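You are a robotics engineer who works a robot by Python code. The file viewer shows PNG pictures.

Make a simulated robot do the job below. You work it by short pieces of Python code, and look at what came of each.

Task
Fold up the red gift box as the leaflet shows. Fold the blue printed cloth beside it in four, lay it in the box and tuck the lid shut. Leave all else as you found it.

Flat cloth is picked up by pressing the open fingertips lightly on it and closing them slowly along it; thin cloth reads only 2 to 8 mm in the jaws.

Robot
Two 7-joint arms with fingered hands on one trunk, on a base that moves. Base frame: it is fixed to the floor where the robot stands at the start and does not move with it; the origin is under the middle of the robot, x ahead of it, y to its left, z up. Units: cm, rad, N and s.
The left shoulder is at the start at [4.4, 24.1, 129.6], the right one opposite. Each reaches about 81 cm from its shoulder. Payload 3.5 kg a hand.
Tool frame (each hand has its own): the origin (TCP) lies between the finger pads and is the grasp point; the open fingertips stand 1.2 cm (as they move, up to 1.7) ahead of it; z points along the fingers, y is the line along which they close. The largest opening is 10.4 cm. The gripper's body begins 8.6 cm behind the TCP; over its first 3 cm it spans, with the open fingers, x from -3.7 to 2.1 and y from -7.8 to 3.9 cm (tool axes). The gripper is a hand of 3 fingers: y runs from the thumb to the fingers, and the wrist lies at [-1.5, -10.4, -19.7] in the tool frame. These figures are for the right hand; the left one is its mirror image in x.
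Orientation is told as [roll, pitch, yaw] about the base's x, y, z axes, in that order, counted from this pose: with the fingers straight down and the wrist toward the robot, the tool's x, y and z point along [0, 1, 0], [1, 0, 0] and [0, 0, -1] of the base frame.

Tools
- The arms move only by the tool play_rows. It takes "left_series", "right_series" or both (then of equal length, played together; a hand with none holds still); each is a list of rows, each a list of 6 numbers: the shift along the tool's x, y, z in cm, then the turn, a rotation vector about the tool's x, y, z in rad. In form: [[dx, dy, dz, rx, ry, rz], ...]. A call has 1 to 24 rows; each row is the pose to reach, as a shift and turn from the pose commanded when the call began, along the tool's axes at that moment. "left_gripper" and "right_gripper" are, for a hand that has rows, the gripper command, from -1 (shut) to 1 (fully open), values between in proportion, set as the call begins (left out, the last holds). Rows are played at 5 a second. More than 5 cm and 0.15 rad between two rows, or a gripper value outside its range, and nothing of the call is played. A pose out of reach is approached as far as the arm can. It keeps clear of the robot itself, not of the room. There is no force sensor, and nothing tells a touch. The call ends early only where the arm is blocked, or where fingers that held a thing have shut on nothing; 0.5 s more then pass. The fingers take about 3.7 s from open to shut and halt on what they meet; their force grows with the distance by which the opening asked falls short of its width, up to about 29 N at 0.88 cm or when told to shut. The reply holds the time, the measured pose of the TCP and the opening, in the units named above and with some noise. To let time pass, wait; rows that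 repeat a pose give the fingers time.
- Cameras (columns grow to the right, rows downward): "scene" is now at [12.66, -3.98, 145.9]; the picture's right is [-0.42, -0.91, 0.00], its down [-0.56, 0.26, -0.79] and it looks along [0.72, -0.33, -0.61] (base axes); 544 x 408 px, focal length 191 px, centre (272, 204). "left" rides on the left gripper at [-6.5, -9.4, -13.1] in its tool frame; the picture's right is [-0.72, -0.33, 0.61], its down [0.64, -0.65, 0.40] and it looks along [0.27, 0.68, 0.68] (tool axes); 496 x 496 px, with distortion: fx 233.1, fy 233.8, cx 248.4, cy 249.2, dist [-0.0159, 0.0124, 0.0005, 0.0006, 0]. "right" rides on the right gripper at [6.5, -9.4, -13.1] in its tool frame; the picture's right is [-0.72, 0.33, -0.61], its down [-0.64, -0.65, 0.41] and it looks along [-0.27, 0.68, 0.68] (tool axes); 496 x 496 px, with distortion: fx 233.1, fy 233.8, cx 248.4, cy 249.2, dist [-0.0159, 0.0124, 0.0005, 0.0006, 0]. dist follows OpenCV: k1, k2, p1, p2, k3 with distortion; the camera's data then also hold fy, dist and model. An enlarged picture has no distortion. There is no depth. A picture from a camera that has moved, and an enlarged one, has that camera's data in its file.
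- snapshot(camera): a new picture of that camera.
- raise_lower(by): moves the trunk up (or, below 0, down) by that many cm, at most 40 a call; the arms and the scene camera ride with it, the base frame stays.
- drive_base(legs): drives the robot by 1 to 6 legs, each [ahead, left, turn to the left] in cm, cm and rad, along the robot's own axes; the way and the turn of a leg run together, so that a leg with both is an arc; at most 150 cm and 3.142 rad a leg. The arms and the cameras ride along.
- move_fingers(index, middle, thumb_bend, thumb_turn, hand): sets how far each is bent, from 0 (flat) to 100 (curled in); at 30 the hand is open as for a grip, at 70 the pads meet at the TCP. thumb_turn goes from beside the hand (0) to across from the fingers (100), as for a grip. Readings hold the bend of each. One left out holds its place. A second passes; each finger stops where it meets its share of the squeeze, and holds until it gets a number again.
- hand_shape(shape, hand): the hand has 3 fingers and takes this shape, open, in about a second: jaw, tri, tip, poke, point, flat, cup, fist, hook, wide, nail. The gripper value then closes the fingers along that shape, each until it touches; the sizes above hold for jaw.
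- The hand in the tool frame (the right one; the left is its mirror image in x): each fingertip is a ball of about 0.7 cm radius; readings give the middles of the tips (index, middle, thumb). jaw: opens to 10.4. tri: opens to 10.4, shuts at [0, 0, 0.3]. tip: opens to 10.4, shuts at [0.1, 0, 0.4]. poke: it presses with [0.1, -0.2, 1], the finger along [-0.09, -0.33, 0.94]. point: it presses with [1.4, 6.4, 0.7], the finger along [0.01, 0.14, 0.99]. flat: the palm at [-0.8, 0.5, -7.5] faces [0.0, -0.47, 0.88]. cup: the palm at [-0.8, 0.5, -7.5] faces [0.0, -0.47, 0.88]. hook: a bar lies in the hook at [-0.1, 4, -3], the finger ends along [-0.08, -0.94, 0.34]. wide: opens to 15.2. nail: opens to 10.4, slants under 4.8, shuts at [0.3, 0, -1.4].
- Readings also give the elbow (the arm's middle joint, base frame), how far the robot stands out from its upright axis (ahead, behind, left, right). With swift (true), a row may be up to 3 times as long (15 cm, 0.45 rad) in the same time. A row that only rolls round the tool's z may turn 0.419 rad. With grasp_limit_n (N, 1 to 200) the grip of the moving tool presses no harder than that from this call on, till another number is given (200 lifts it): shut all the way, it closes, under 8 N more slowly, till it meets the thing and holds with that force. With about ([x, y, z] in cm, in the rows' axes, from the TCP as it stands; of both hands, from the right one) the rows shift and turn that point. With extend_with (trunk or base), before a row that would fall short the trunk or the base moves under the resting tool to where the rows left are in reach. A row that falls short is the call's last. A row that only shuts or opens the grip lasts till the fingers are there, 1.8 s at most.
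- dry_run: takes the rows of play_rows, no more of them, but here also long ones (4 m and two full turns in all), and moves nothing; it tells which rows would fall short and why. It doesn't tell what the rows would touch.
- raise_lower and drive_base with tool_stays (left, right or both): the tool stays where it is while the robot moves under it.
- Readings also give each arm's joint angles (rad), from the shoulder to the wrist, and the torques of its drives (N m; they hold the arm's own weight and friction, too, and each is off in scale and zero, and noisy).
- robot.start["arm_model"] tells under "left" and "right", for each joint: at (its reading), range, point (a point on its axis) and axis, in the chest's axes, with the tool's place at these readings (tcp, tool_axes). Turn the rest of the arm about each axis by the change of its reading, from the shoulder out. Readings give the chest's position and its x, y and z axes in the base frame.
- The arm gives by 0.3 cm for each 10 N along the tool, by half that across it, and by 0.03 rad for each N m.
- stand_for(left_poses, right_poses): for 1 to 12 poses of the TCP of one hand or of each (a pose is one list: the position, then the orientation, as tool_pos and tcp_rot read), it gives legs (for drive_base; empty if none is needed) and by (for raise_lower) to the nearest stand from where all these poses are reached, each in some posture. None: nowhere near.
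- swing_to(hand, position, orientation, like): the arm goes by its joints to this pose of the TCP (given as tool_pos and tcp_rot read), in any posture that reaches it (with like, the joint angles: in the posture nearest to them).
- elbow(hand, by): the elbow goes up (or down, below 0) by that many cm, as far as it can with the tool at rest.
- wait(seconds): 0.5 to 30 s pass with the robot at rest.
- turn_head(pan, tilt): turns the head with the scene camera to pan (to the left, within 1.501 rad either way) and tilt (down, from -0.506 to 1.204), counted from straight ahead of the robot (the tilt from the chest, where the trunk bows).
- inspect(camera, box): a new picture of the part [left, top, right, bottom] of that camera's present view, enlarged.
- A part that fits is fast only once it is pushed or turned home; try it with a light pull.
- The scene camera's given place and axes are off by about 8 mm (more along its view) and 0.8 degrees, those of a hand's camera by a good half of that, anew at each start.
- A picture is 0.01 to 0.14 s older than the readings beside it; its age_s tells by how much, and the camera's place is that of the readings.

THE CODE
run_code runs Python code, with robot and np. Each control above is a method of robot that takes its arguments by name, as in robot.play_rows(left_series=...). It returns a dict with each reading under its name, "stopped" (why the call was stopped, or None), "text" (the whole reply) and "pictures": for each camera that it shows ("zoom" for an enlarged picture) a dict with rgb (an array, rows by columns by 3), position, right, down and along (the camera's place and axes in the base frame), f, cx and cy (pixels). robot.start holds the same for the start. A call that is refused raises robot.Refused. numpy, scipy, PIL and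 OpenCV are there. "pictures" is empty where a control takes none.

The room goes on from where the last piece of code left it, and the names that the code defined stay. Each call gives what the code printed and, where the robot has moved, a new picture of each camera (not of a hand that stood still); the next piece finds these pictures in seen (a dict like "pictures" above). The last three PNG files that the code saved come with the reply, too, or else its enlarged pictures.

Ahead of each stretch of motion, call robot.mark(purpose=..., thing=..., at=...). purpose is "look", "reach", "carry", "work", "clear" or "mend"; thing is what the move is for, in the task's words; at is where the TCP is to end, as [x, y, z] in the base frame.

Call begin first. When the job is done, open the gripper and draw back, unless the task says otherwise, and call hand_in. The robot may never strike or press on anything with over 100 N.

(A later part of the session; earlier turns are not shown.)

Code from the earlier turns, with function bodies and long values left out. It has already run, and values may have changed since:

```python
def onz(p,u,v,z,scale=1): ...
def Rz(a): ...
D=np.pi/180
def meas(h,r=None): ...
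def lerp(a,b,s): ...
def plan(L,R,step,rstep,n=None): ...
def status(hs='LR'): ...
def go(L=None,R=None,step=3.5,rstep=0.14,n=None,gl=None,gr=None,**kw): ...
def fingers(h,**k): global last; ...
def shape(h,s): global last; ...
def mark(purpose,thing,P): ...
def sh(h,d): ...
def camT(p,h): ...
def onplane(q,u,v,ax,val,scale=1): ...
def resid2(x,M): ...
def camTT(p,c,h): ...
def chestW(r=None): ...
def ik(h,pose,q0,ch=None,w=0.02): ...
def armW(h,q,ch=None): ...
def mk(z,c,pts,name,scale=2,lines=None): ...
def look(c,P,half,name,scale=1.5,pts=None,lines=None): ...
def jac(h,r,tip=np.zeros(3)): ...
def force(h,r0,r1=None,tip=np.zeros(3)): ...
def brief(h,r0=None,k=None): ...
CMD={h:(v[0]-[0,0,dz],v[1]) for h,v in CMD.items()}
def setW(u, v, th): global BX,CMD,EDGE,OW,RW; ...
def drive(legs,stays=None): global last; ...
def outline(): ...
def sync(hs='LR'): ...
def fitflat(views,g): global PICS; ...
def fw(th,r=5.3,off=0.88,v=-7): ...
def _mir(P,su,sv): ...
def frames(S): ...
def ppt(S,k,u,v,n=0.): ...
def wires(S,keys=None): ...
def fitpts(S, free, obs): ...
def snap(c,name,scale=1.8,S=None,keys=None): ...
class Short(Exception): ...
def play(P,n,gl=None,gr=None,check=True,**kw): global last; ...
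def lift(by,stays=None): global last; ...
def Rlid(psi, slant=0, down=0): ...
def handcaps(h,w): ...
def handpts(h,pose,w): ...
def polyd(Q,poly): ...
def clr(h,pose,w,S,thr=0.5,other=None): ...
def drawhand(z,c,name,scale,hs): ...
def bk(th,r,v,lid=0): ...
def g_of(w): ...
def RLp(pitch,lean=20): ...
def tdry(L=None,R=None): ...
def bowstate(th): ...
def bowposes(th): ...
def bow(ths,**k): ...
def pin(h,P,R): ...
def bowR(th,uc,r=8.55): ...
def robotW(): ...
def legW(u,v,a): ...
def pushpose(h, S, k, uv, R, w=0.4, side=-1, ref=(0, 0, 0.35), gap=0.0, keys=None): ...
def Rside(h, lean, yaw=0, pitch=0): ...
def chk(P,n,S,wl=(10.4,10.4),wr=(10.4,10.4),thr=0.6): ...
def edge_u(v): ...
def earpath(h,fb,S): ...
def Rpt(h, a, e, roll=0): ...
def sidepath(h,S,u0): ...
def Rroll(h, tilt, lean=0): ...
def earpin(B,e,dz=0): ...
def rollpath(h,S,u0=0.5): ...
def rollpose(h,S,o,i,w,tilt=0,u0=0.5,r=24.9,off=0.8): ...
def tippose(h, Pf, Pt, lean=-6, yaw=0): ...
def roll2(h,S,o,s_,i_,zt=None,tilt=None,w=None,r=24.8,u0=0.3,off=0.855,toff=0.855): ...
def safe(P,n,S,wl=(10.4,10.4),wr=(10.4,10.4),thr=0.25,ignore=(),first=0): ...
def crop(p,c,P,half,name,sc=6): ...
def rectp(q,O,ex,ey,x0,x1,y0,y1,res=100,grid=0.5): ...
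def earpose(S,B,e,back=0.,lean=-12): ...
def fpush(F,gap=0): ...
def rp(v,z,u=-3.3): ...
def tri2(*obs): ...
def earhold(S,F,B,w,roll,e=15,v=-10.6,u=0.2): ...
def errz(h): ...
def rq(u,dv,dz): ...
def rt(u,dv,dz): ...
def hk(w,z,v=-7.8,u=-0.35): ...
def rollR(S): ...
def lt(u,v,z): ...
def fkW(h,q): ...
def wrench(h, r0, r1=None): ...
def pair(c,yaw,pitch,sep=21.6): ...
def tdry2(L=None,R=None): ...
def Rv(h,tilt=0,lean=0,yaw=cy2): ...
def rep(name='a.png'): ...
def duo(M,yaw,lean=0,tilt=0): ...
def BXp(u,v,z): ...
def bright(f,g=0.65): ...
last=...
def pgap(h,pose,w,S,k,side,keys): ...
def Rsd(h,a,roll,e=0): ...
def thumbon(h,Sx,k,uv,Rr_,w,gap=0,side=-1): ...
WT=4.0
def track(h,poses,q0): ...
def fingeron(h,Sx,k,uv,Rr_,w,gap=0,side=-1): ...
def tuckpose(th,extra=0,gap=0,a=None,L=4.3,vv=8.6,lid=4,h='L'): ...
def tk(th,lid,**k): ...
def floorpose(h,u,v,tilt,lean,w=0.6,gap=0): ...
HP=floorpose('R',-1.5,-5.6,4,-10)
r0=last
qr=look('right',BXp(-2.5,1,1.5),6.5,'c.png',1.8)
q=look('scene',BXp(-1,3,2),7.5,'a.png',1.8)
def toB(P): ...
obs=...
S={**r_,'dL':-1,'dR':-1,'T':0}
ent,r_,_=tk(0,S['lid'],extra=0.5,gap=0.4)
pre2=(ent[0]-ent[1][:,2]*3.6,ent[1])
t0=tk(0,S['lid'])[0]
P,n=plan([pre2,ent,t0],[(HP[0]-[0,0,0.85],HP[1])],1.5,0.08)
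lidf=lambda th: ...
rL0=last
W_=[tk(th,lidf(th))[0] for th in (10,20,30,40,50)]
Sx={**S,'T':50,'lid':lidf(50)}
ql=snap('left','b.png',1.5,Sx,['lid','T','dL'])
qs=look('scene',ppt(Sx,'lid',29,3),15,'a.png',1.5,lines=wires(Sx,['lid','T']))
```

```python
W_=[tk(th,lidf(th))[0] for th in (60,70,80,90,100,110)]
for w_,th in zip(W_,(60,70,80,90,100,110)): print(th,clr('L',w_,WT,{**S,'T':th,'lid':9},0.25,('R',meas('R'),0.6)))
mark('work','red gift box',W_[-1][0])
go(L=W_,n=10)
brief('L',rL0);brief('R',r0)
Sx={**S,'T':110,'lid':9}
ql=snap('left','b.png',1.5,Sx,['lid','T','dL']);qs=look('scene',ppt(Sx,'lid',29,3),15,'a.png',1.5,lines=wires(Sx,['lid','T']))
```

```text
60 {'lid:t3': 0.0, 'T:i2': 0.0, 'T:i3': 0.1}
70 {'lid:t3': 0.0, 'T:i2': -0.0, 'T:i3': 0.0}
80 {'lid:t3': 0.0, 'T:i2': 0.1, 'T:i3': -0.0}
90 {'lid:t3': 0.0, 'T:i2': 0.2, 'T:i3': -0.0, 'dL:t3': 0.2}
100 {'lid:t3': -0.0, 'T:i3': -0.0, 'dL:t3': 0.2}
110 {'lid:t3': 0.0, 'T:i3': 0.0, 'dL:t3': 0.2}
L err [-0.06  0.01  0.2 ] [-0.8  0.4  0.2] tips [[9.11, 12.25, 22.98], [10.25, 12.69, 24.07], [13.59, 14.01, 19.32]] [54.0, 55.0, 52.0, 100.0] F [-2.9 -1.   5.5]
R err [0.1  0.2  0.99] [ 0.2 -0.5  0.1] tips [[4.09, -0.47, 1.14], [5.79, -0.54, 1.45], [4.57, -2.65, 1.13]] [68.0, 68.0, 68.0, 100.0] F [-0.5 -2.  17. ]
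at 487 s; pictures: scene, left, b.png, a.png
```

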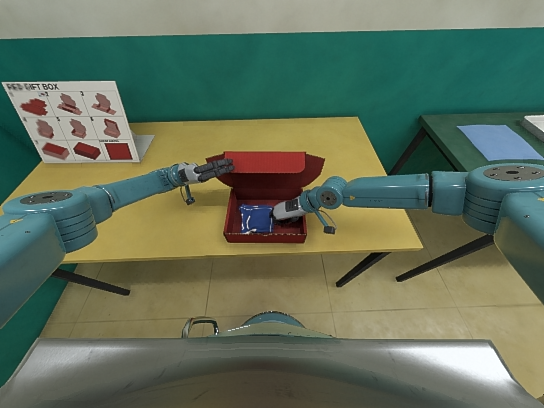

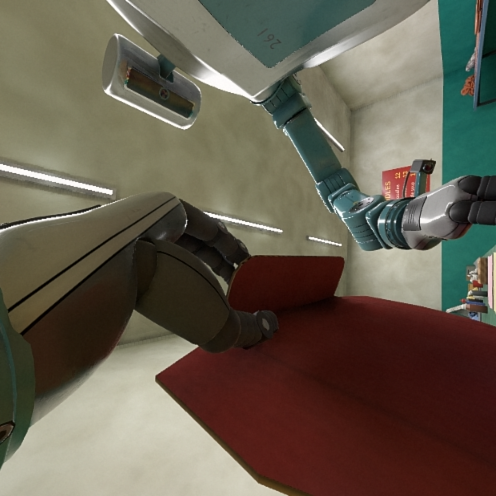

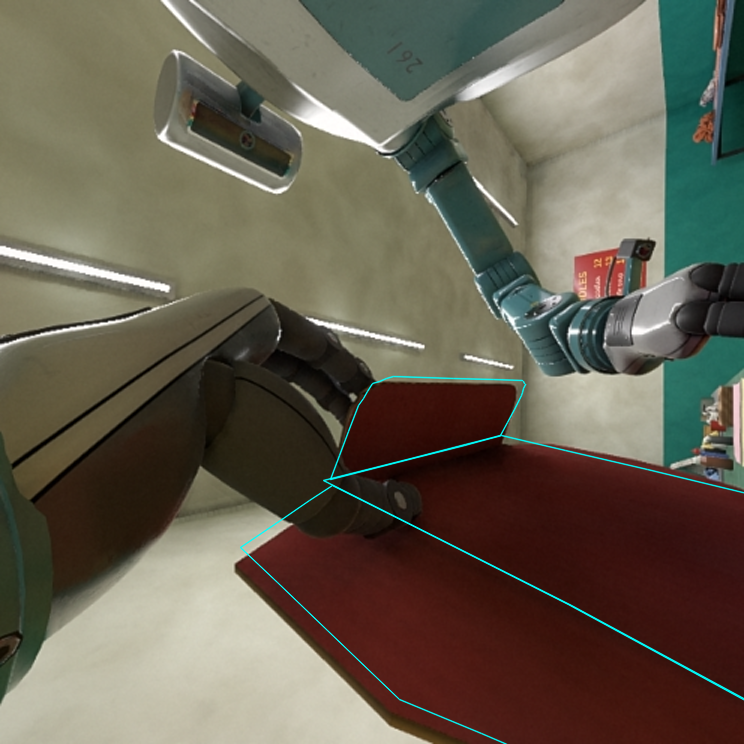

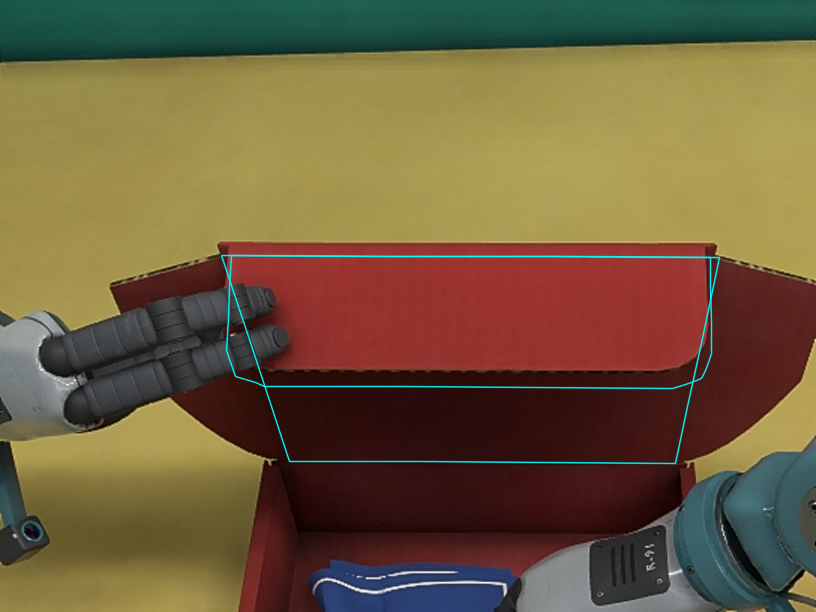

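```python
WD=4.5
def dustpose(h,th,gap=0,L=3.7,s=5.2,lid=None,w=WD,a=None,e=12,S_=None):
    k='d'+h;sg=1 if h=='L' else -1;S_=S_ or S
    if lid is None: lid=S_['lid']+11*np.cos(th*D)*min(1,th/25)*(1 if th<90 else 0.6)
    if a is None: a=np.interp(th,[0,90,176],[88,80,84])
    Sx={**S_,k:th,'lid':lid}
    return thumbon(h,Sx,k,(15.5+s,sg*(11.18+L)),Rsd(h,a,0,e),w,gap),Sx
S={**S,'T':52,'lid':2.5}
for th in (0,20,40,60,80,100,120,130):
    ps,Sx=dustpose('L',th);print(th,toB(ps[0]),round(Sx['lid'],1),clr('L',ps,WD,Sx,0.9,('R',meas('R'),0.6)),clr('R',meas('R'),0.6,Sx,1.0).keys())
ps,Sx=dustpose('L',175,w=0.6,lid=2.5,L=3.3);print(toB(ps[0]),clr('L',ps,0.6,Sx,0.5))
e0,_=dustpose('L',0,gap=0.7);e1=(e0[0]-e0[1][:,2]*3.2,e0[1])
b1=tk(85,8)[0];b1=(b1[0]-b1[1][:,2]*0.8,b1[1]);b2=tk(55,5,extra=0.2,gap=0.3)[0];b2=(b2[0]-b2[1][:,2]*3.6,b2[1])
b3=(BXp(9.0,20.5,22.5),Rsd('L',80,-65,5));b4=(BXp(12.3,20.5,15),Rsd('L',86,-15,10))
wL=[b1,b2,b3,b4,e1,e0];print([toB(w[0]) for w in wL])
P,n=plan(wL,None,3.0,0.14);print(n)
try: safe(P,n,S,wl=(4,4.5),thr=0.3,first=5)
except Short as e: print(e)
tdry(L=wL+[dustpose('L',th)[0] for th in (40,90,130)])
```

```text
0 [13.26 15.28 12.19] 2.5 {'dL:t2': -0.0, 'dL:t3': 0.1} dict_keys(['base:i3', 'base:m3', 'base:t3', 'table:i3', 'table:m3', 'table:t3'])
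20 [10.78 15.43 12.07] 10.8 {'dL:t2': 0.2, 'dL:t3': 0.0} dict_keys(['base:i3', 'base:m3', 'base:t3', 'table:i3', 'table:m3', 'table:t3'])
40 [ 9.5  15.13 11.88] 10.9 {'dL:t2': 0.8, 'dL:t3': -0.0} dict_keys(['base:i3', 'base:m3', 'base:t3', 'table:i3', 'table:m3', 'table:t3'])
60 [ 8.7  14.42 11.9 ] 8.0 {'dL:t3': 0.0} dict_keys(['base:i3', 'base:m3', 'base:t3', 'table:i3', 'table:m3', 'table:t3'])
80 [ 8.28 13.41 12.07] 4.4 {'dL:t3': -0.0} dict_keys(['base:i3', 'base:m3', 'base:t3', 'table:i3', 'table:m3', 'table:t3'])
100 [ 8.26 12.15 12.27] 1.4 {'dL:t3': -0.0} dict_keys(['base:i3', 'base:m3', 'base:t3', 'table:i3', 'table:m3', 'table:t3'])
120 [ 8.64 10.8  12.39] -0.8 {'dL:t3': -0.0} dict_keys(['base:i3', 'base:m3', 'base:t3', 'table:i3', 'table:m3', 'table:t3'])
130 [ 8.98 10.17 12.43] -1.7 {'dL:t3': -0.0} dict_keys(['base:i3', 'base:m3', 'base:t3', 'table:i3', 'table:m3', 'table:t3'])
[ 8.93  8.37 12.19] {'lid:i3': 0.1, 'lid:m3': 0.1, 'lid:t3': 0.3, 'dL:i3': 0.4, 'dL:m3': 0.3, 'dL:t3': 0.0}
[array([ 4.79, 10.48, 23.03]), array([ 5.48, 12.76, 24.86]), array([ 9. , 20.5, 22.5]), array([12.3, 20.5, 15. ]), array([13.85, 18.41, 12.85]), array([13.96, 15.28, 12.19])]
19
every row is in reach
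at 487 s; pictures: scene
```

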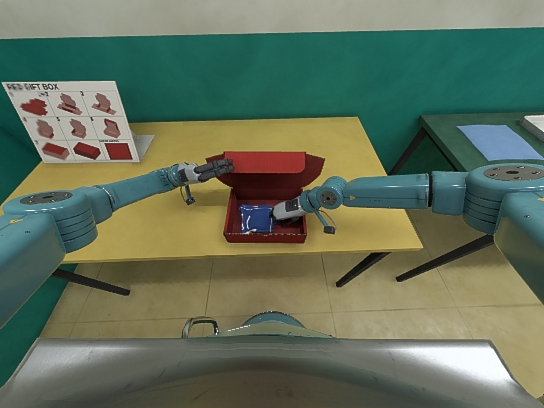

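```python
P,n=plan(wL[:-1],None,3.0,0.14)
mark('reach','red gift box',e1[0])
play(P,n,gl=g_of(WT))
status('L');rL0=last
ql=snap('left','b.png',1.8,S,['lid','T','dL']);qs=look('scene',ppt(S,'lid',26,1),17,'a.png',1.8,lines=wires(S,['lid','T','dL','dR','F','oL','oR']))
```

```text
L p [20.41 21.6  12.7 ] rpy [-78.   0.   1.] err [-0.19 -0.12 -0.15] [-0.3  0.1  0.5] w 4.08 [55.0, 55.0, 54.0, 100.0] 
   tips [[23.17, 21.1, 13.18], [23.1, 21.48, 11.6], [17.61, 21.31, 12.63]] q [1.25, 0.64, -2.04, 0.84, 0.8, 0.85, 2.13]
at 492 s; pictures: scene, left, b.png, a.png
```

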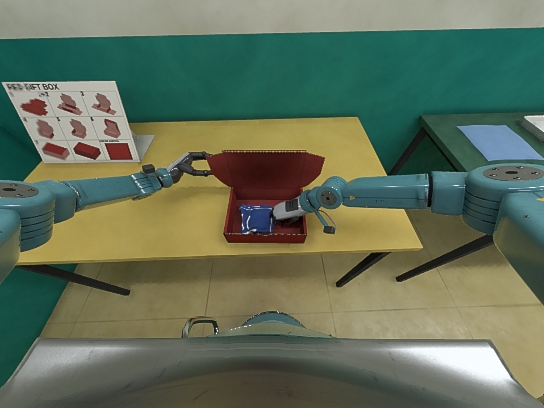

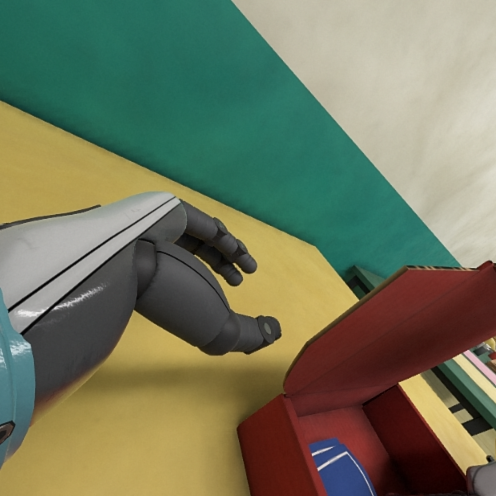

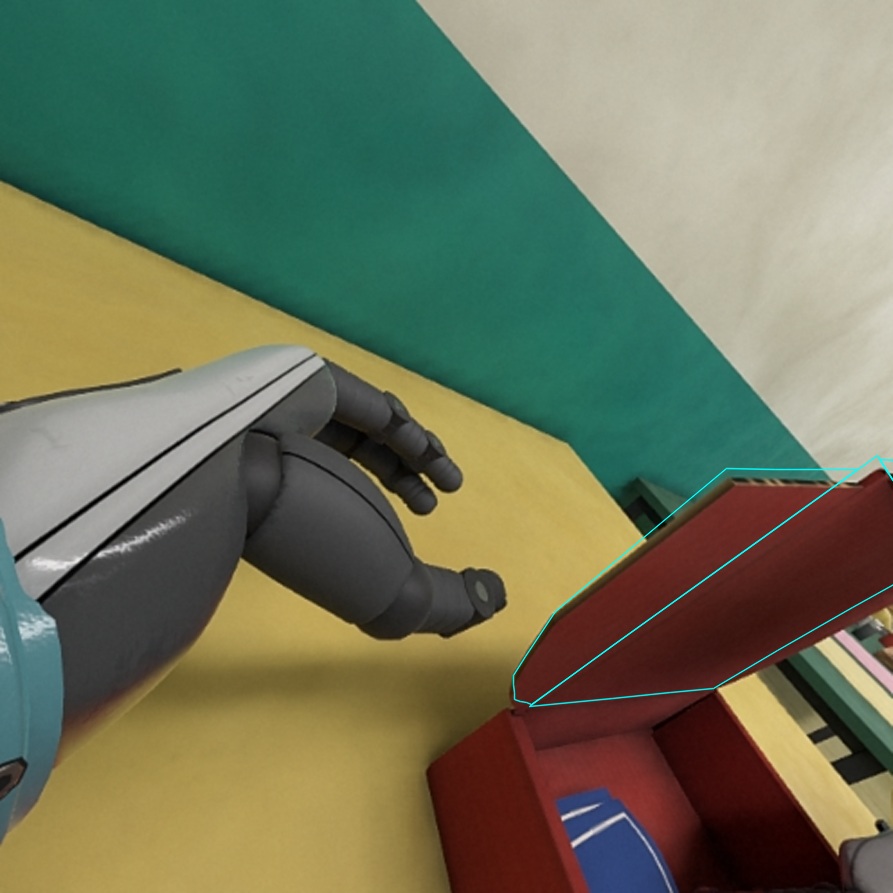

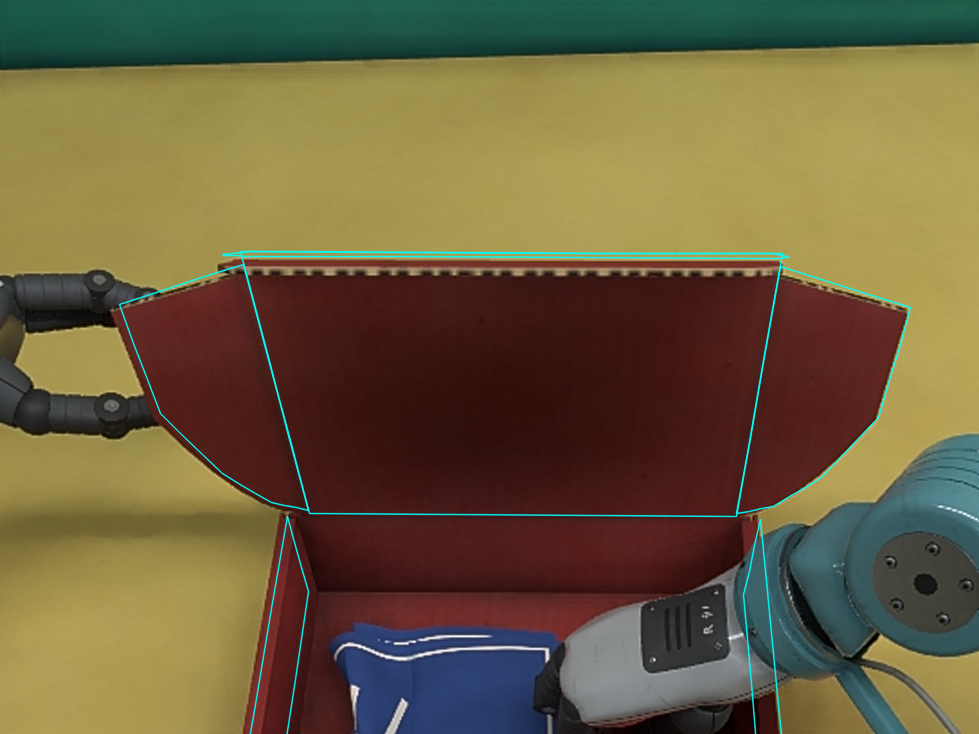

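```python
S={**S,'lid':3.7,'T':55,'v':S['v']+0.15}
off=np.array([0.15,0.1,0.12])
def o_(ps): return (ps[0]+off,ps[1])
e0=dustpose('L',0,gap=0.4)[0]
W_=[o_(e0)]+[o_(dustpose('L',th)[0]) for th in (0,15,30,45,60,75)]
mark('work','red gift box',W_[-1][0])
hR=(CMD['R'][0]+[0.05,0.1,-0.35],CMD['R'][1])
go(L=W_,R=[hR,(hR[0]+[0,0,-0.001],hR[1])],n=13)
brief('L',rL0);brief('R',r0)
Sx=dustpose('L',75)[1]
ql=snap('left','b.png',1.5,Sx,['lid','T','dL']);qs=look('scene',ppt(S,'lid',22,3),17,'a.png',1.8,lines=wires(Sx,['lid','T','dL','dR','F']))
```

```text
L err [-0.14  0.17 -0.12] [ 0.1  0.1 -0.1] tips [[17.64, 17.4, 12.41], [17.54, 17.78, 10.84], [12.06, 16.95, 11.82]] [55.0, 55.0, 55.0, 100.0] F [ 6.7  3.8 -2. ]
R err [0.11 0.18 1.36] [-0.  -0.3 -0. ] tips [[4.15, -0.39, 1.16], [5.85, -0.46, 1.47], [4.63, -2.57, 1.16]] [68.0, 68.0, 68.0, 100.0] F [-5.2 -5.6 26.9]
at 495 s; pictures: scene, left, b.png, a.png
```

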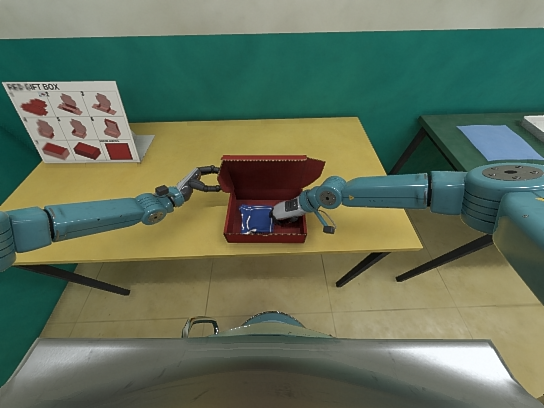

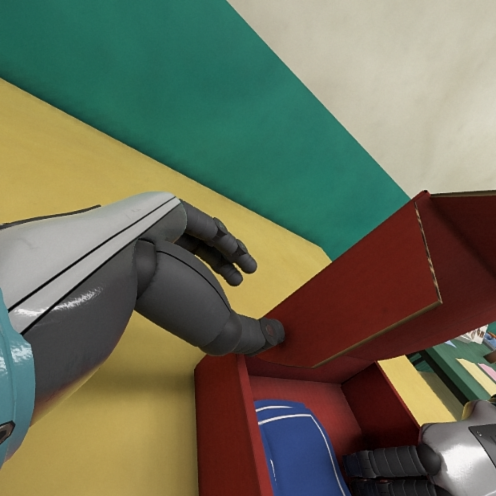

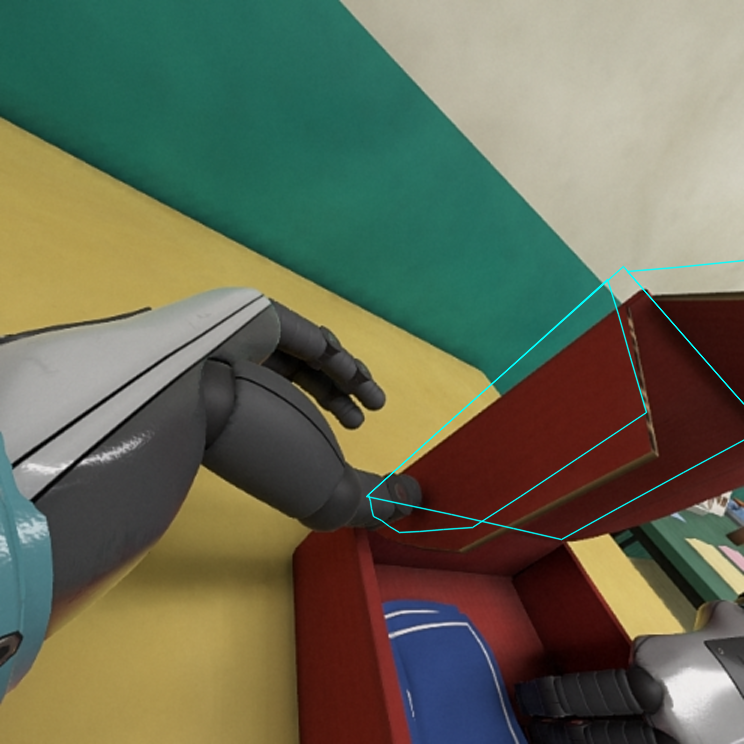

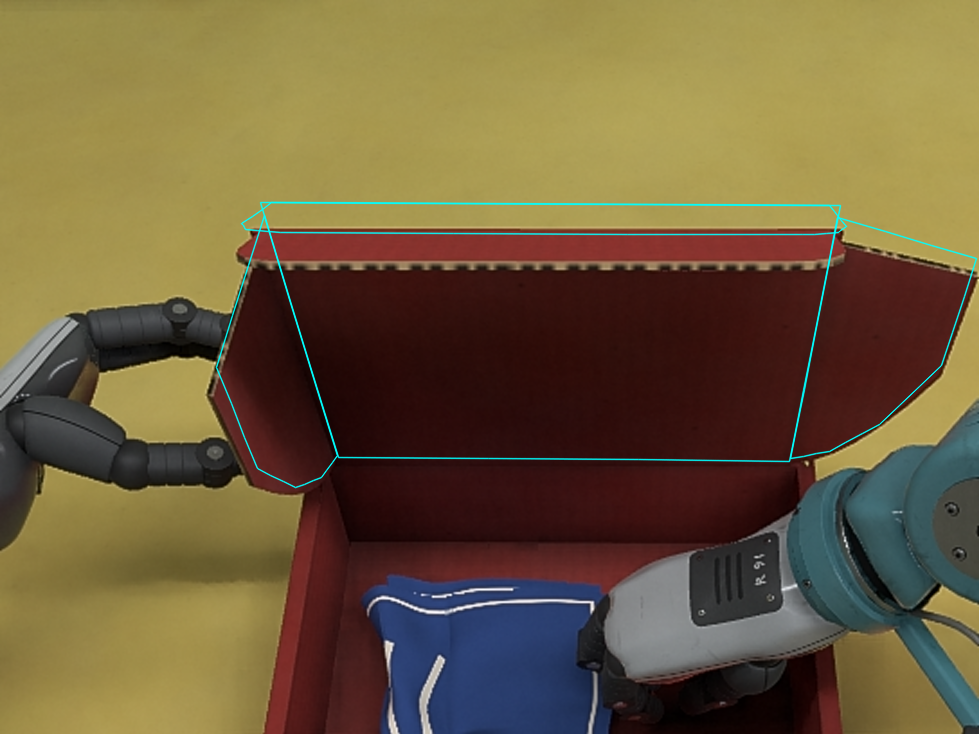

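```python
WD=4.05
W_=[o_(dustpose('L',th,w=WD,lid=ld)[0]) for th,ld in ((90,8),(105,5),(120,2),(132,0))]
mark('work','red gift box',W_[-1][0])
go(L=W_,n=6)
brief('L',rL0);brief('R',r0)
Sx={**S,'dL':132,'lid':0}
ql=snap('left','b.png',1.5,Sx,['lid','T','dL']);qs=look('scene',ppt(S,'lid',22,3),17,'a.png',1.8,lines=wires(Sx,['lid','T','dL','dR','F']))
```

```text
L err [-0.29  0.04 -0.  ] [-0.2 -0.  -0. ] tips [[17.78, 13.58, 12.93], [17.68, 13.95, 11.36], [12.09, 13.21, 12.45]] [55.0, 55.0, 54.0, 100.0] F [ 2.8  3.4 -0.6]
R err [0.07 0.11 1.26] [-0.1 -0.4 -0. ] tips [[4.11, -0.45, 1.06], [5.81, -0.53, 1.37], [4.6, -2.64, 1.17]] [68.0, 68.0, 66.0, 100.0] F [-4.5 -6.9 24.6]
at 497 s; pictures: scene, left, b.png, a.png
```

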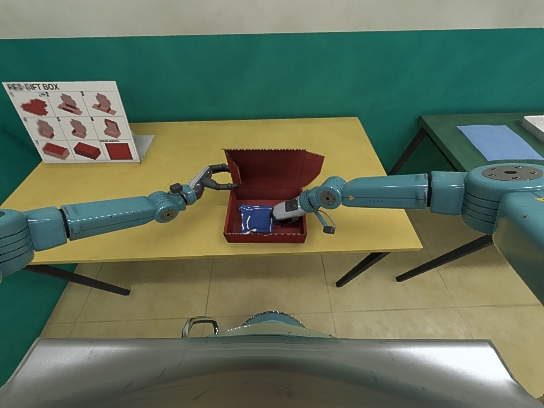

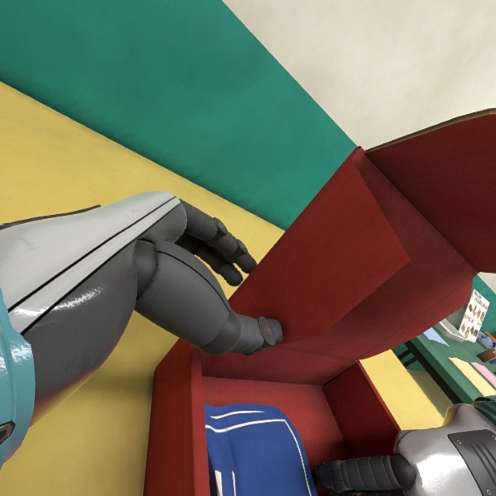

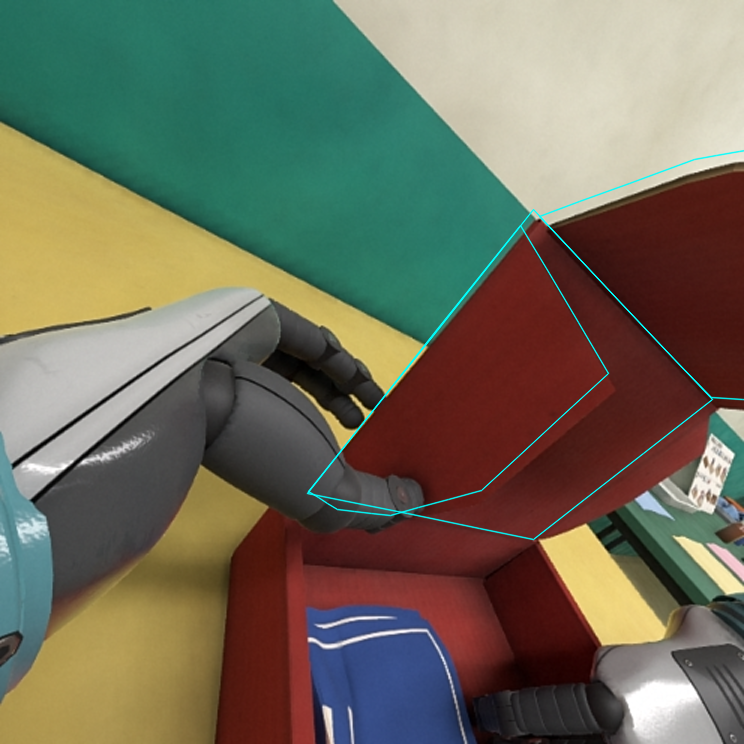

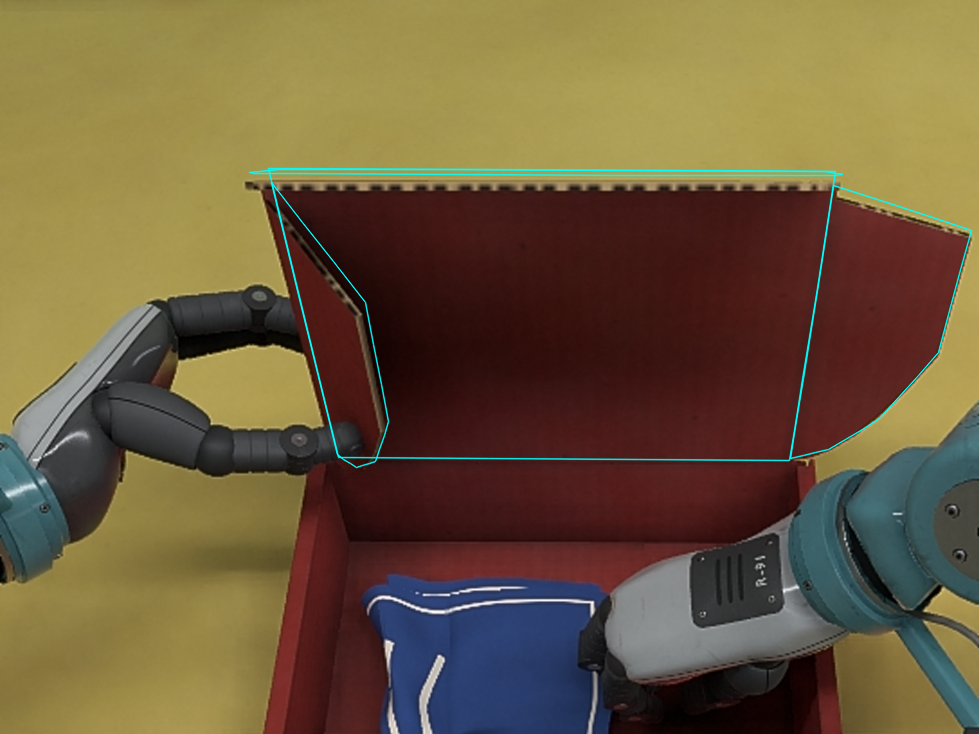

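```python
pf_=o_(dustpose('L',174,w=0.7,lid=3.5,L=3.3)[0]);pm_=(pf_[0]*0.75+CMD['L'][0]*0.25,lerp(CMD['L'],pf_,0.75)[1])
mark('work','red gift box',pf_[0])
try: go(L=[pm_,pf_],n=7,gl=g_of(0.3),grasp_limit_n=12)
except Short as e: print(e)
print(last['left_gripper_width'],last['right_gripper_width']);brief('L',rL0);brief('R',r0)
Sx={**S,'dL':174,'lid':3.5}
ql=snap('left','b.png',1.5,Sx,['lid','T','dL']);qs=look('scene',ppt(S,'lid',22,3),17,'a.png',1.8,lines=wires(Sx,['lid','T','dL','dR','F']))
```

```text
1.68 0.6
L err [-0.2  -0.05 -0.05] [-0.2  0.3  0.1] tips [[16.26, 11.72, 12.81], [16.12, 11.99, 11.08], [13.05, 11.63, 12.18]] [69.0, 68.0, 59.0, 100.0] F [ 3.6  2.7 -0.7]
R err [0.05 0.24 1.1 ] [ 0.6 -0.3  0.1] tips [[3.97, -1.0, 1.13], [5.68, -0.54, 1.26], [4.7, -1.92, 1.16]] [71.0, 69.0, 74.0, 100.0] F [-1.8 -1.9 19.2]
at 500 s; pictures: scene, right, left, b.png, a.png
```

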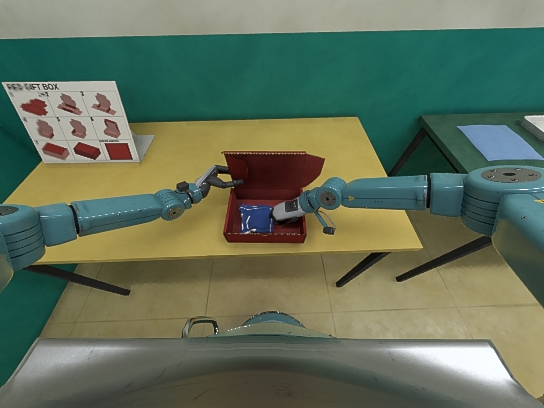

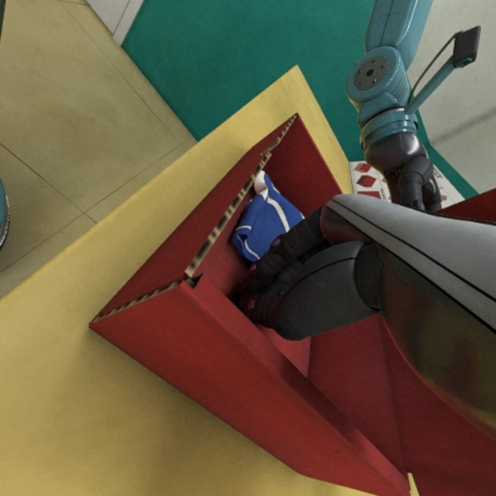

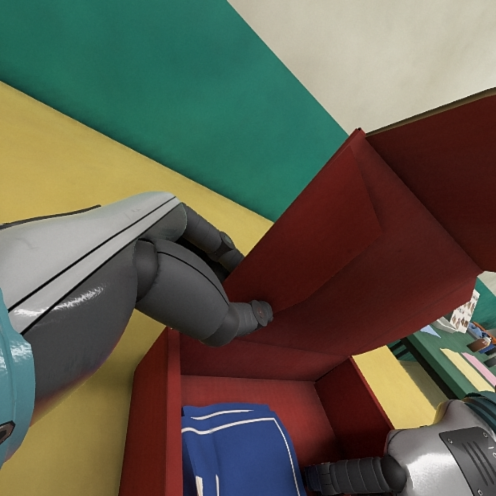

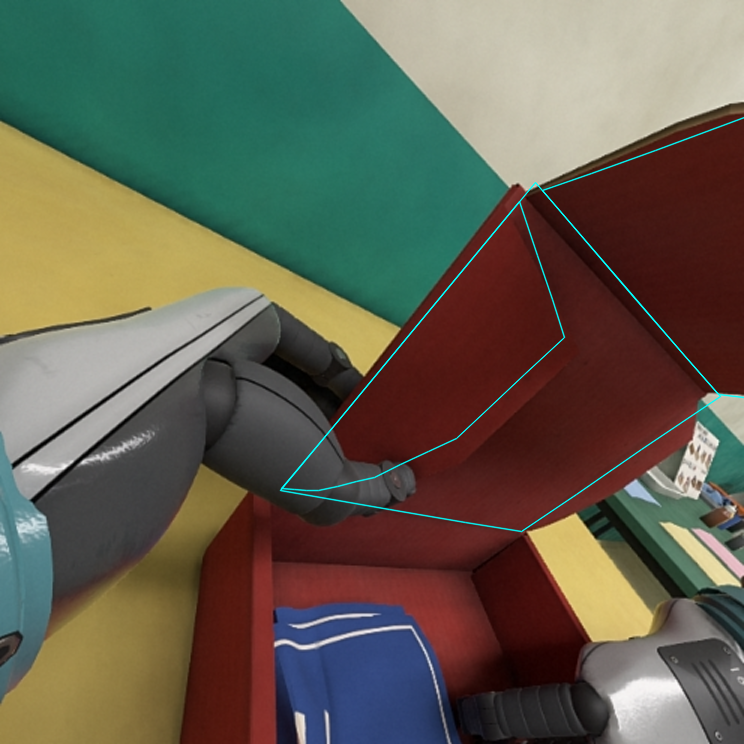

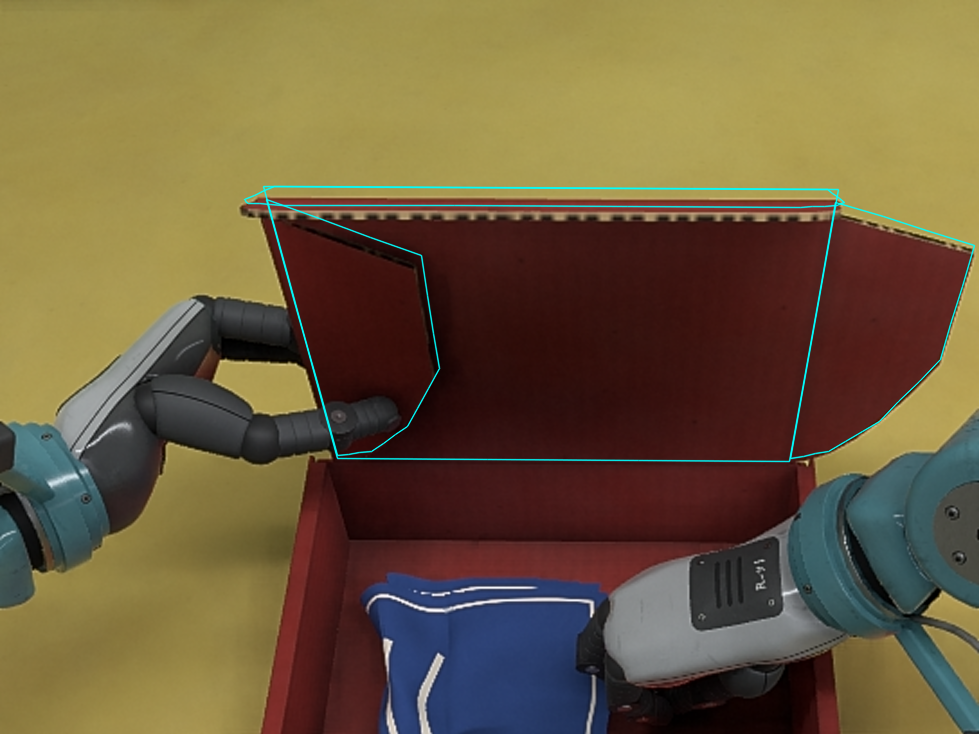

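```python
obs=[(qs,1.8,(417,267),'dL',29.6,17.1),(ql,1.5,(573,345),'dL',29.6,17.1),(ql,1.5,(522,187),'lid',32.55,11.18),(ql,1.5,(703,398),'lid',32.55,-11.18),(qs,1.8,(973,252),'dR',29.6,-17.1),(qs,1.8,(260,200),'lid',32.55,11.18),(qs,1.8,(836,202),'lid',32.55,-11.18),(qs,1.8,(350,540),'base',8.55,11.4),(ql,1.5,(273,561),'base',8.55,11.4),(ql,1.5,(472,572),'base',8.55,-11.4)]
r_=fitpts({**S,'dL':165},['u','v','yaw','lid','dL','dR'],obs)
print(last['left_fingertips'])
```

```text
{'u': 6.4, 'v': 3.4, 'yaw': -1.2, 'lid': 2.9, 'dL': 164.3, 'dR': 9.2} res [ 0.39 -0.07  0.21  0.11  0.57  0.06  0.91 -0.55  0.5   0.01  0.64 -0.8
  0.49 -0.96  0.67  0.14 -3.05  0.06 -0.04 -0.16]
[[-0.65, 1.02, 0.32], [1.1, 0.91, 0.4], [0.01, -2.18, 0.3]]
at 500 s; pictures: none, as the robot has not moved
```

```python
del obs[8]
r_=fitpts({**S,'dL':165},['u','v','yaw','lid','dL','dR'],obs)
```

```text
{'u': 6.3, 'v': 3.9, 'yaw': -1.0, 'lid': 3.3, 'dL': 166.2, 'dR': 7.3} res [-0.09 -0.01 -0.   -0.04  0.43 -0.25  1.   -0.56 -0.02  0.    0.04 -0.59
 -0.04 -0.81  0.12  0.29 -0.37 -0.06]
at 500 s; pictures: none, as the robot has not moved
```

```python
S={**S,'v':S['v']+0.1,'yaw':-1.6}
w1=o_(dustpose('L',120,w=WD,lid=3.5)[0]);w2=o_(dustpose('L',80,w=WD,lid=3.5,gap=0.8)[0])
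mark('clear','red gift box',w2[0])
go(L=[w1,w2],n=7,gl=g_of(4.0),grasp_limit_n=200)
print(last['left_gripper_width'],last['right_gripper_width']);brief('R',r0)
Sx={**S,'dL':90,'lid':3.5}
ql=snap('left','b.png',1.5,Sx,['lid','T','dL']);qs=look('scene',ppt(S,'lid',21,3),17,'a.png',1.8,lines=wires(Sx,['lid','T','dL','dR','F']))
```

```text
4.26 0.56
R err [0.05 0.28 1.11] [ 0.6 -0.3  0.1] tips [[4.03, -0.96, 0.99], [5.83, -0.35, 1.26], [4.69, -1.88, 1.17]] [71.0, 68.0, 74.0, 100.0] F [-2.  -1.8 20.1]
at 502 s; pictures: scene, left, b.png, a.png
```

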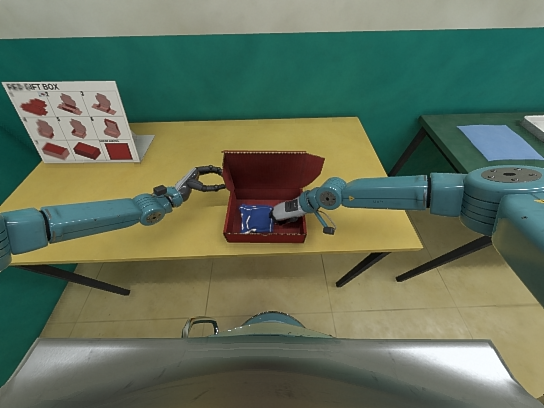

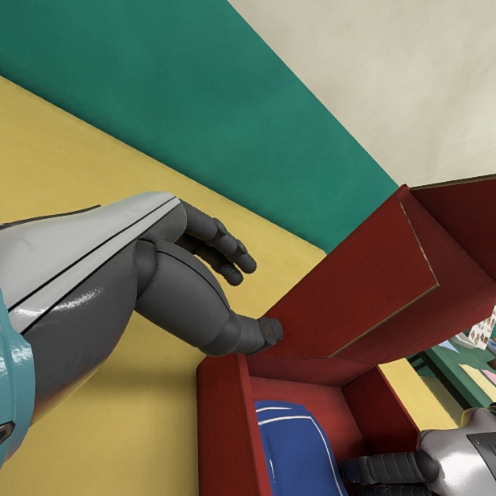

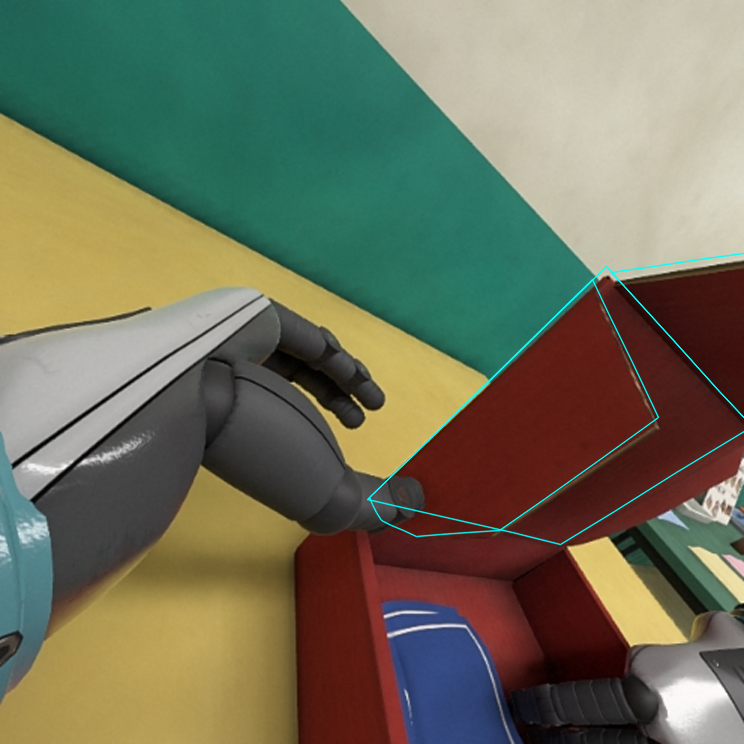

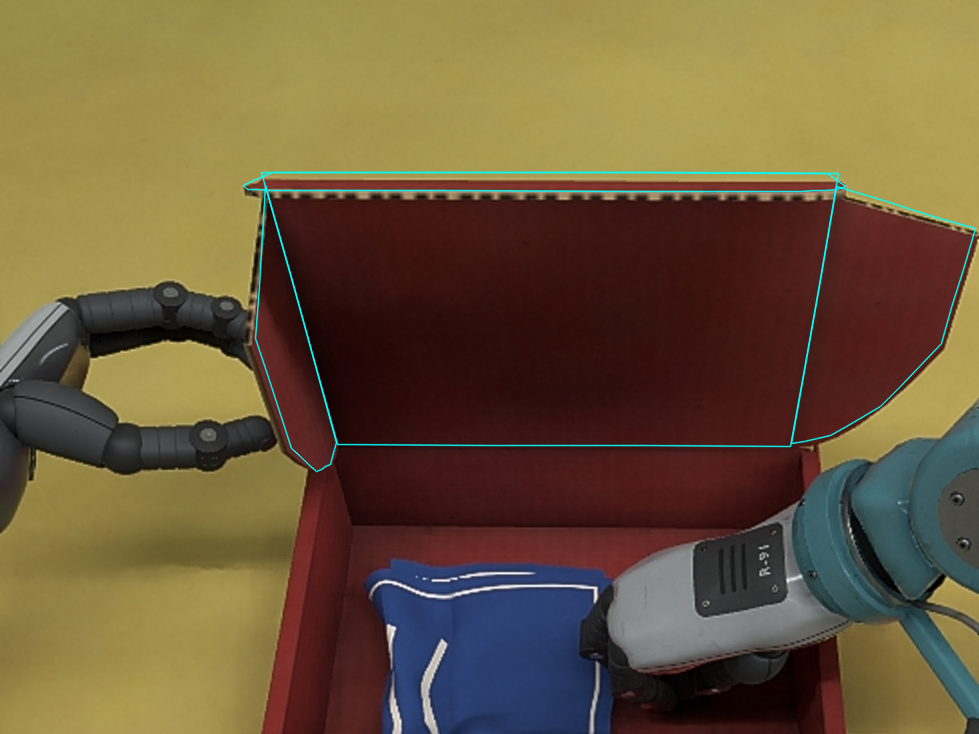

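```python
qs=look('scene',BXp(4,11,14),7.5,'a.png',1.8);bright('a.png')
ql=look('left',BXp(5,11,14),10,'b.png',1.8);bright('b.png')
qr=look('right',BXp(5,11,12),12,'c.png',1.5);bright('c.png')
```

```text
at 502 s; pictures: a.png, b.png, c.png
```

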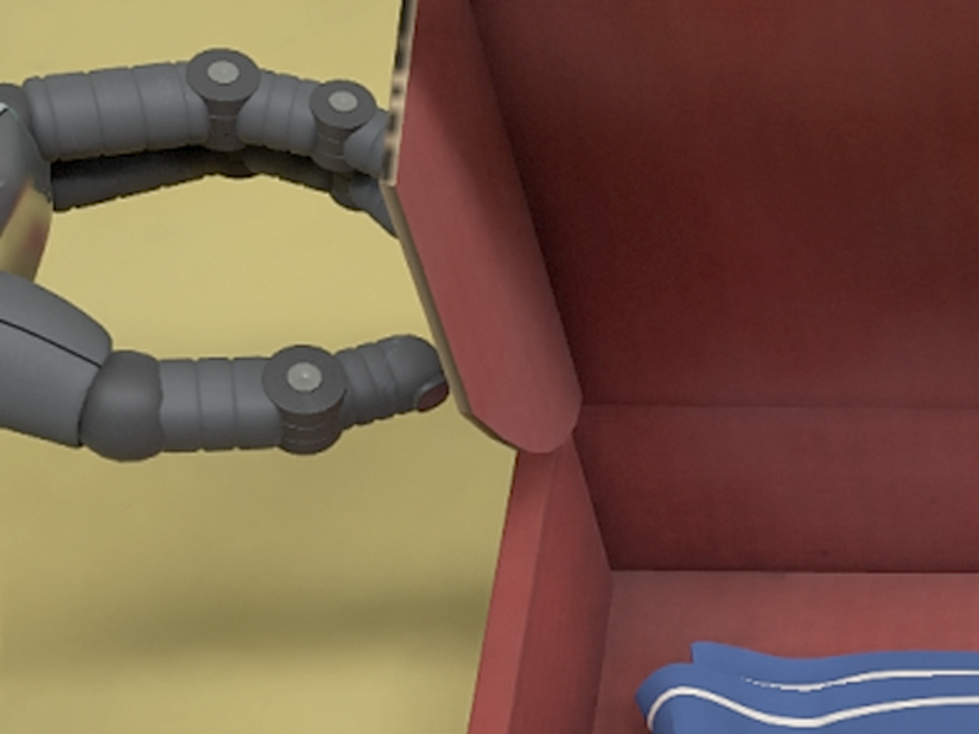

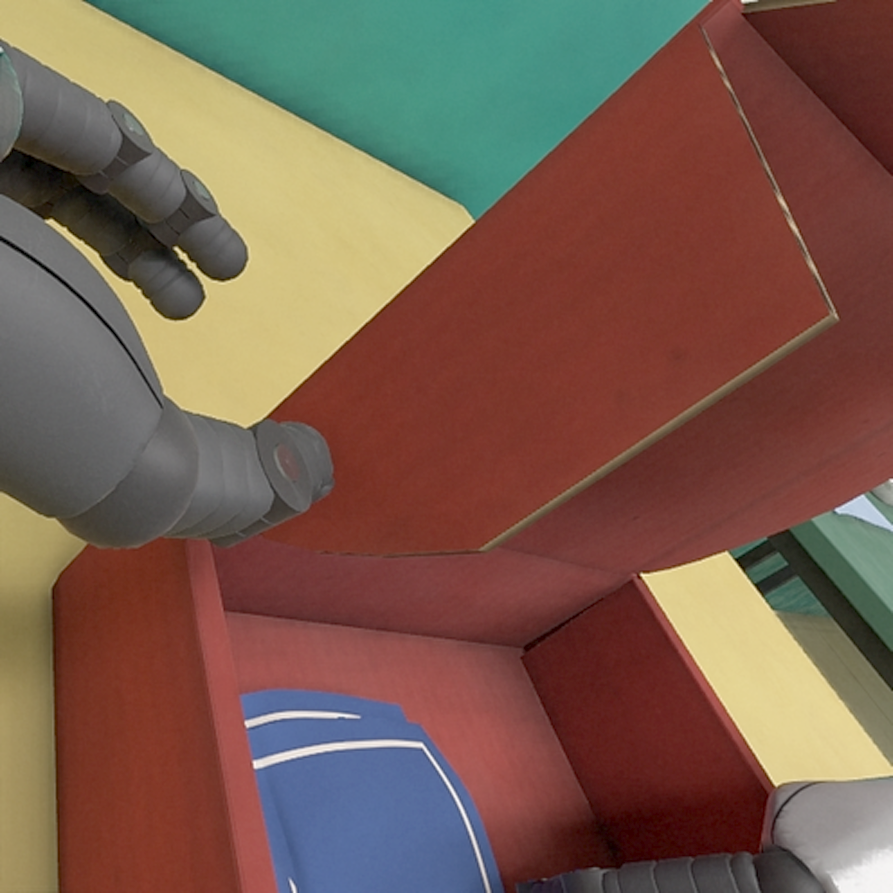

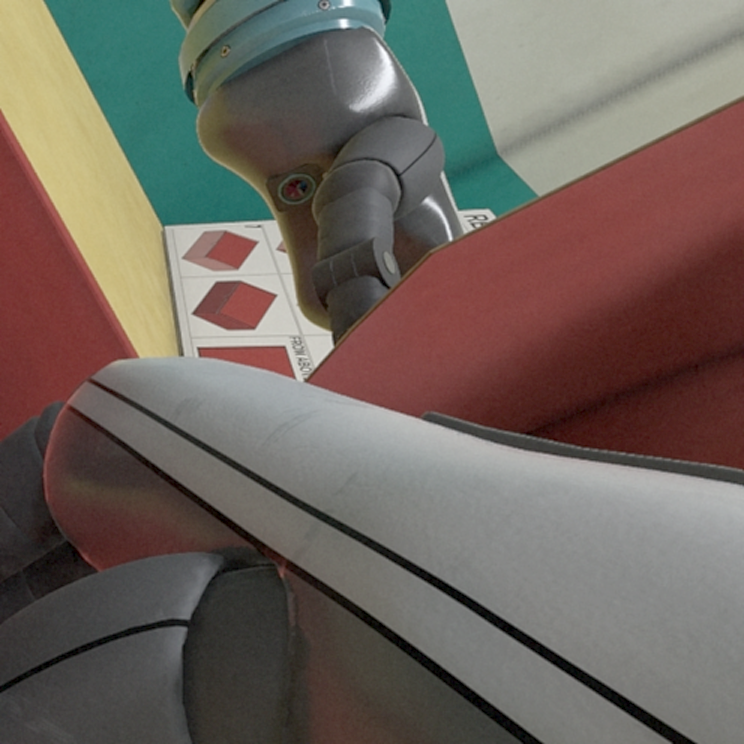

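```python
for nm_,a_,b_ in (('flap top outer',(381,182),(832,316)),('flap low outer',(463,416),(482,549))):
    P_,e_=tri2((qs,1.8,a_),(ql,1.8,b_));print(nm_,toB(P_),e_)
for px in ((544,490),(511,734)): print('inner wall top',toB(onz(qs,*px,7.05,1.8)))
for px in ((517,460),(468,734)): print('outer wall top',toB(onz(qs,*px,7.0,1.8)))
print('floor corner',toB(onz(qs,610,570,0.27,1.8)),'crease low',toB(onz(qs,583,405,7.0,1.8)))
print('left cam inner top',toB(onz(ql,210,545,7.05,1.8)),toB(onz(ql,273,893,7.05,1.8)))
```

```text
flap top outer [ 2.58 11.56 20.75] [0.09, 0.09]
flap low outer [ 2.77 11.52 13.98] [0.0, 0.0]
inner wall top [ 6.18 11.6   7.05]
inner wall top [-0.34 11.46  7.05]
outer wall top [ 7.08 12.34  7.  ]
outer wall top [-0.31 12.4   7.  ]
floor corner [ 8.83 11.51  0.27] crease low [ 8.69 11.03  7.  ]
left cam inner top [ 6.62 11.78  7.05] [-0.12 11.92  7.05]
at 502 s; pictures: none, as the robot has not moved
```

```python
S={**S,'dL':88,'lid':4.2,'dR':0,'v':S['v']+0.08}
HL_=floorpose('L',-1.5,-6.3,-3,-12);print(toB(HL_[0]),clr('L',HL_,0.6,S,1.5),clr('L',HL_,0.6,{**S,'lid':19},2.0))
e0R=dustpose('R',0,gap=0.7,w=WD)[0];e1R=(e0R[0]-e0R[1][:,2]*3.2,e0R[1])
Rl0=CMD['L'][1];Rr0=CMD['R'][1]
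def Rm(A,B,s): return lerp((np.zeros(3),A),(np.zeros(3),B),s)[1]
# first call: right lifts out and leaves, left backs out and comes over the tray
wR=[(CMD['R'][0]+[0,0,9.8],Rr0),(BXp(-0.5,-15,13),Rm(Rr0,e1R[1],0.3)),(BXp(6,-21.5,14),Rm(Rr0,e1R[1],0.7)),(BXp(12,-20.5,13.3),Rm(Rr0,e1R[1],0.95)),e1R]
wL=[(BXp(6.5,18,12.8),Rm(Rl0,HL_[1],0.1)),(BXp(-0.5,17,13),Rm(Rl0,HL_[1],0.5)),(BXp(-3,8,12),Rm(Rl0,HL_[1],0.85)),(BXp(-1.8,-5.8,10),HL_[1]),(HL_[0]+[0,0,0.8],HL_[1])]
P,n=plan(wL,wR,3.2,0.14);print(n)
try: safe(P,n,S,wl=(4.2,0.6),wr=(0.6,4),thr=0.7,ignore=('base','table'),first=1)
except Short as e: print(e)
tdry(L=wL,R=wR+[dustpose('R',th,w=WD)[0] for th in (40,90,130)][:0]);tdry(R=wR+[dustpose('R',th,w=WD)[0] for th in (0,40,90,130)])
```

```text
[-1.5  -6.3   1.55] {'base:i2': 1.1, 'base:i3': 0.0, 'base:m2': 1.1, 'base:m3': 0.3, 'base:t3': 0.3, 'eFR:m1': 0.6, 'eFR:m2': 0.7, 'eBR:m1': 1.2, 'eBR:m2': 1.3, 'oR:m1': 1.1, 'oR:m2': 1.2, 'sR:i1': 1.3, 'sR:m1': 0.7, 'iR:i1': 1.3, 'iR:i2': 1.5, 'iR:m1': 0.3, 'iR:m2': 0.4, 'table:i2': 1.3, 'table:i3': 0.3, 'table:m2': 1.4, 'table:m3': 0.6, 'table:t3': 0.6} {'base:i2': 1.1, 'base:i3': 0.0, 'base:m2': 1.1, 'base:m3': 0.3, 'base:t3': 0.3, 'eFR:i1': 1.6, 'eFR:i2': 1.8, 'eFR:m1': 0.6, 'eFR:m2': 0.7, 'eBR:m1': 1.2, 'eBR:m2': 1.3, 'oR:m1': 1.1, 'oR:m2': 1.2, 'sR:i1': 1.3, 'sR:m1': 0.7, 'sR:m2': 1.9, 'sR:p1': 2.0, 'iR:i1': 1.3, 'iR:i2': 1.5, 'iR:m1': 0.3, 'iR:m2': 0.4, 'iR:p1': 2.0, 'T:wr': -1.0, 'table:i2': 1.3, 'table:i3': 0.3, 'table:m2': 1.4, 'table:m3': 0.6, 'table:t3': 0.6}
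21
10 L [ 4.8 16.8 12.5] {'dL:m1': 0.4, 'dL:m2': 0.6} R [  7.2 -13.   13.3] {}
20 L [ 4.5 -2.1  2.4] {'eFR:m1': 0.6, 'sR:m1': 0.5, 'iR:m1': 0.3, 'iR:m2': 0.4} R [ 19.2 -14.7  12.9] {}
clearance
every row is in reach
every row is in reach
at 502 s; pictures: scene
```

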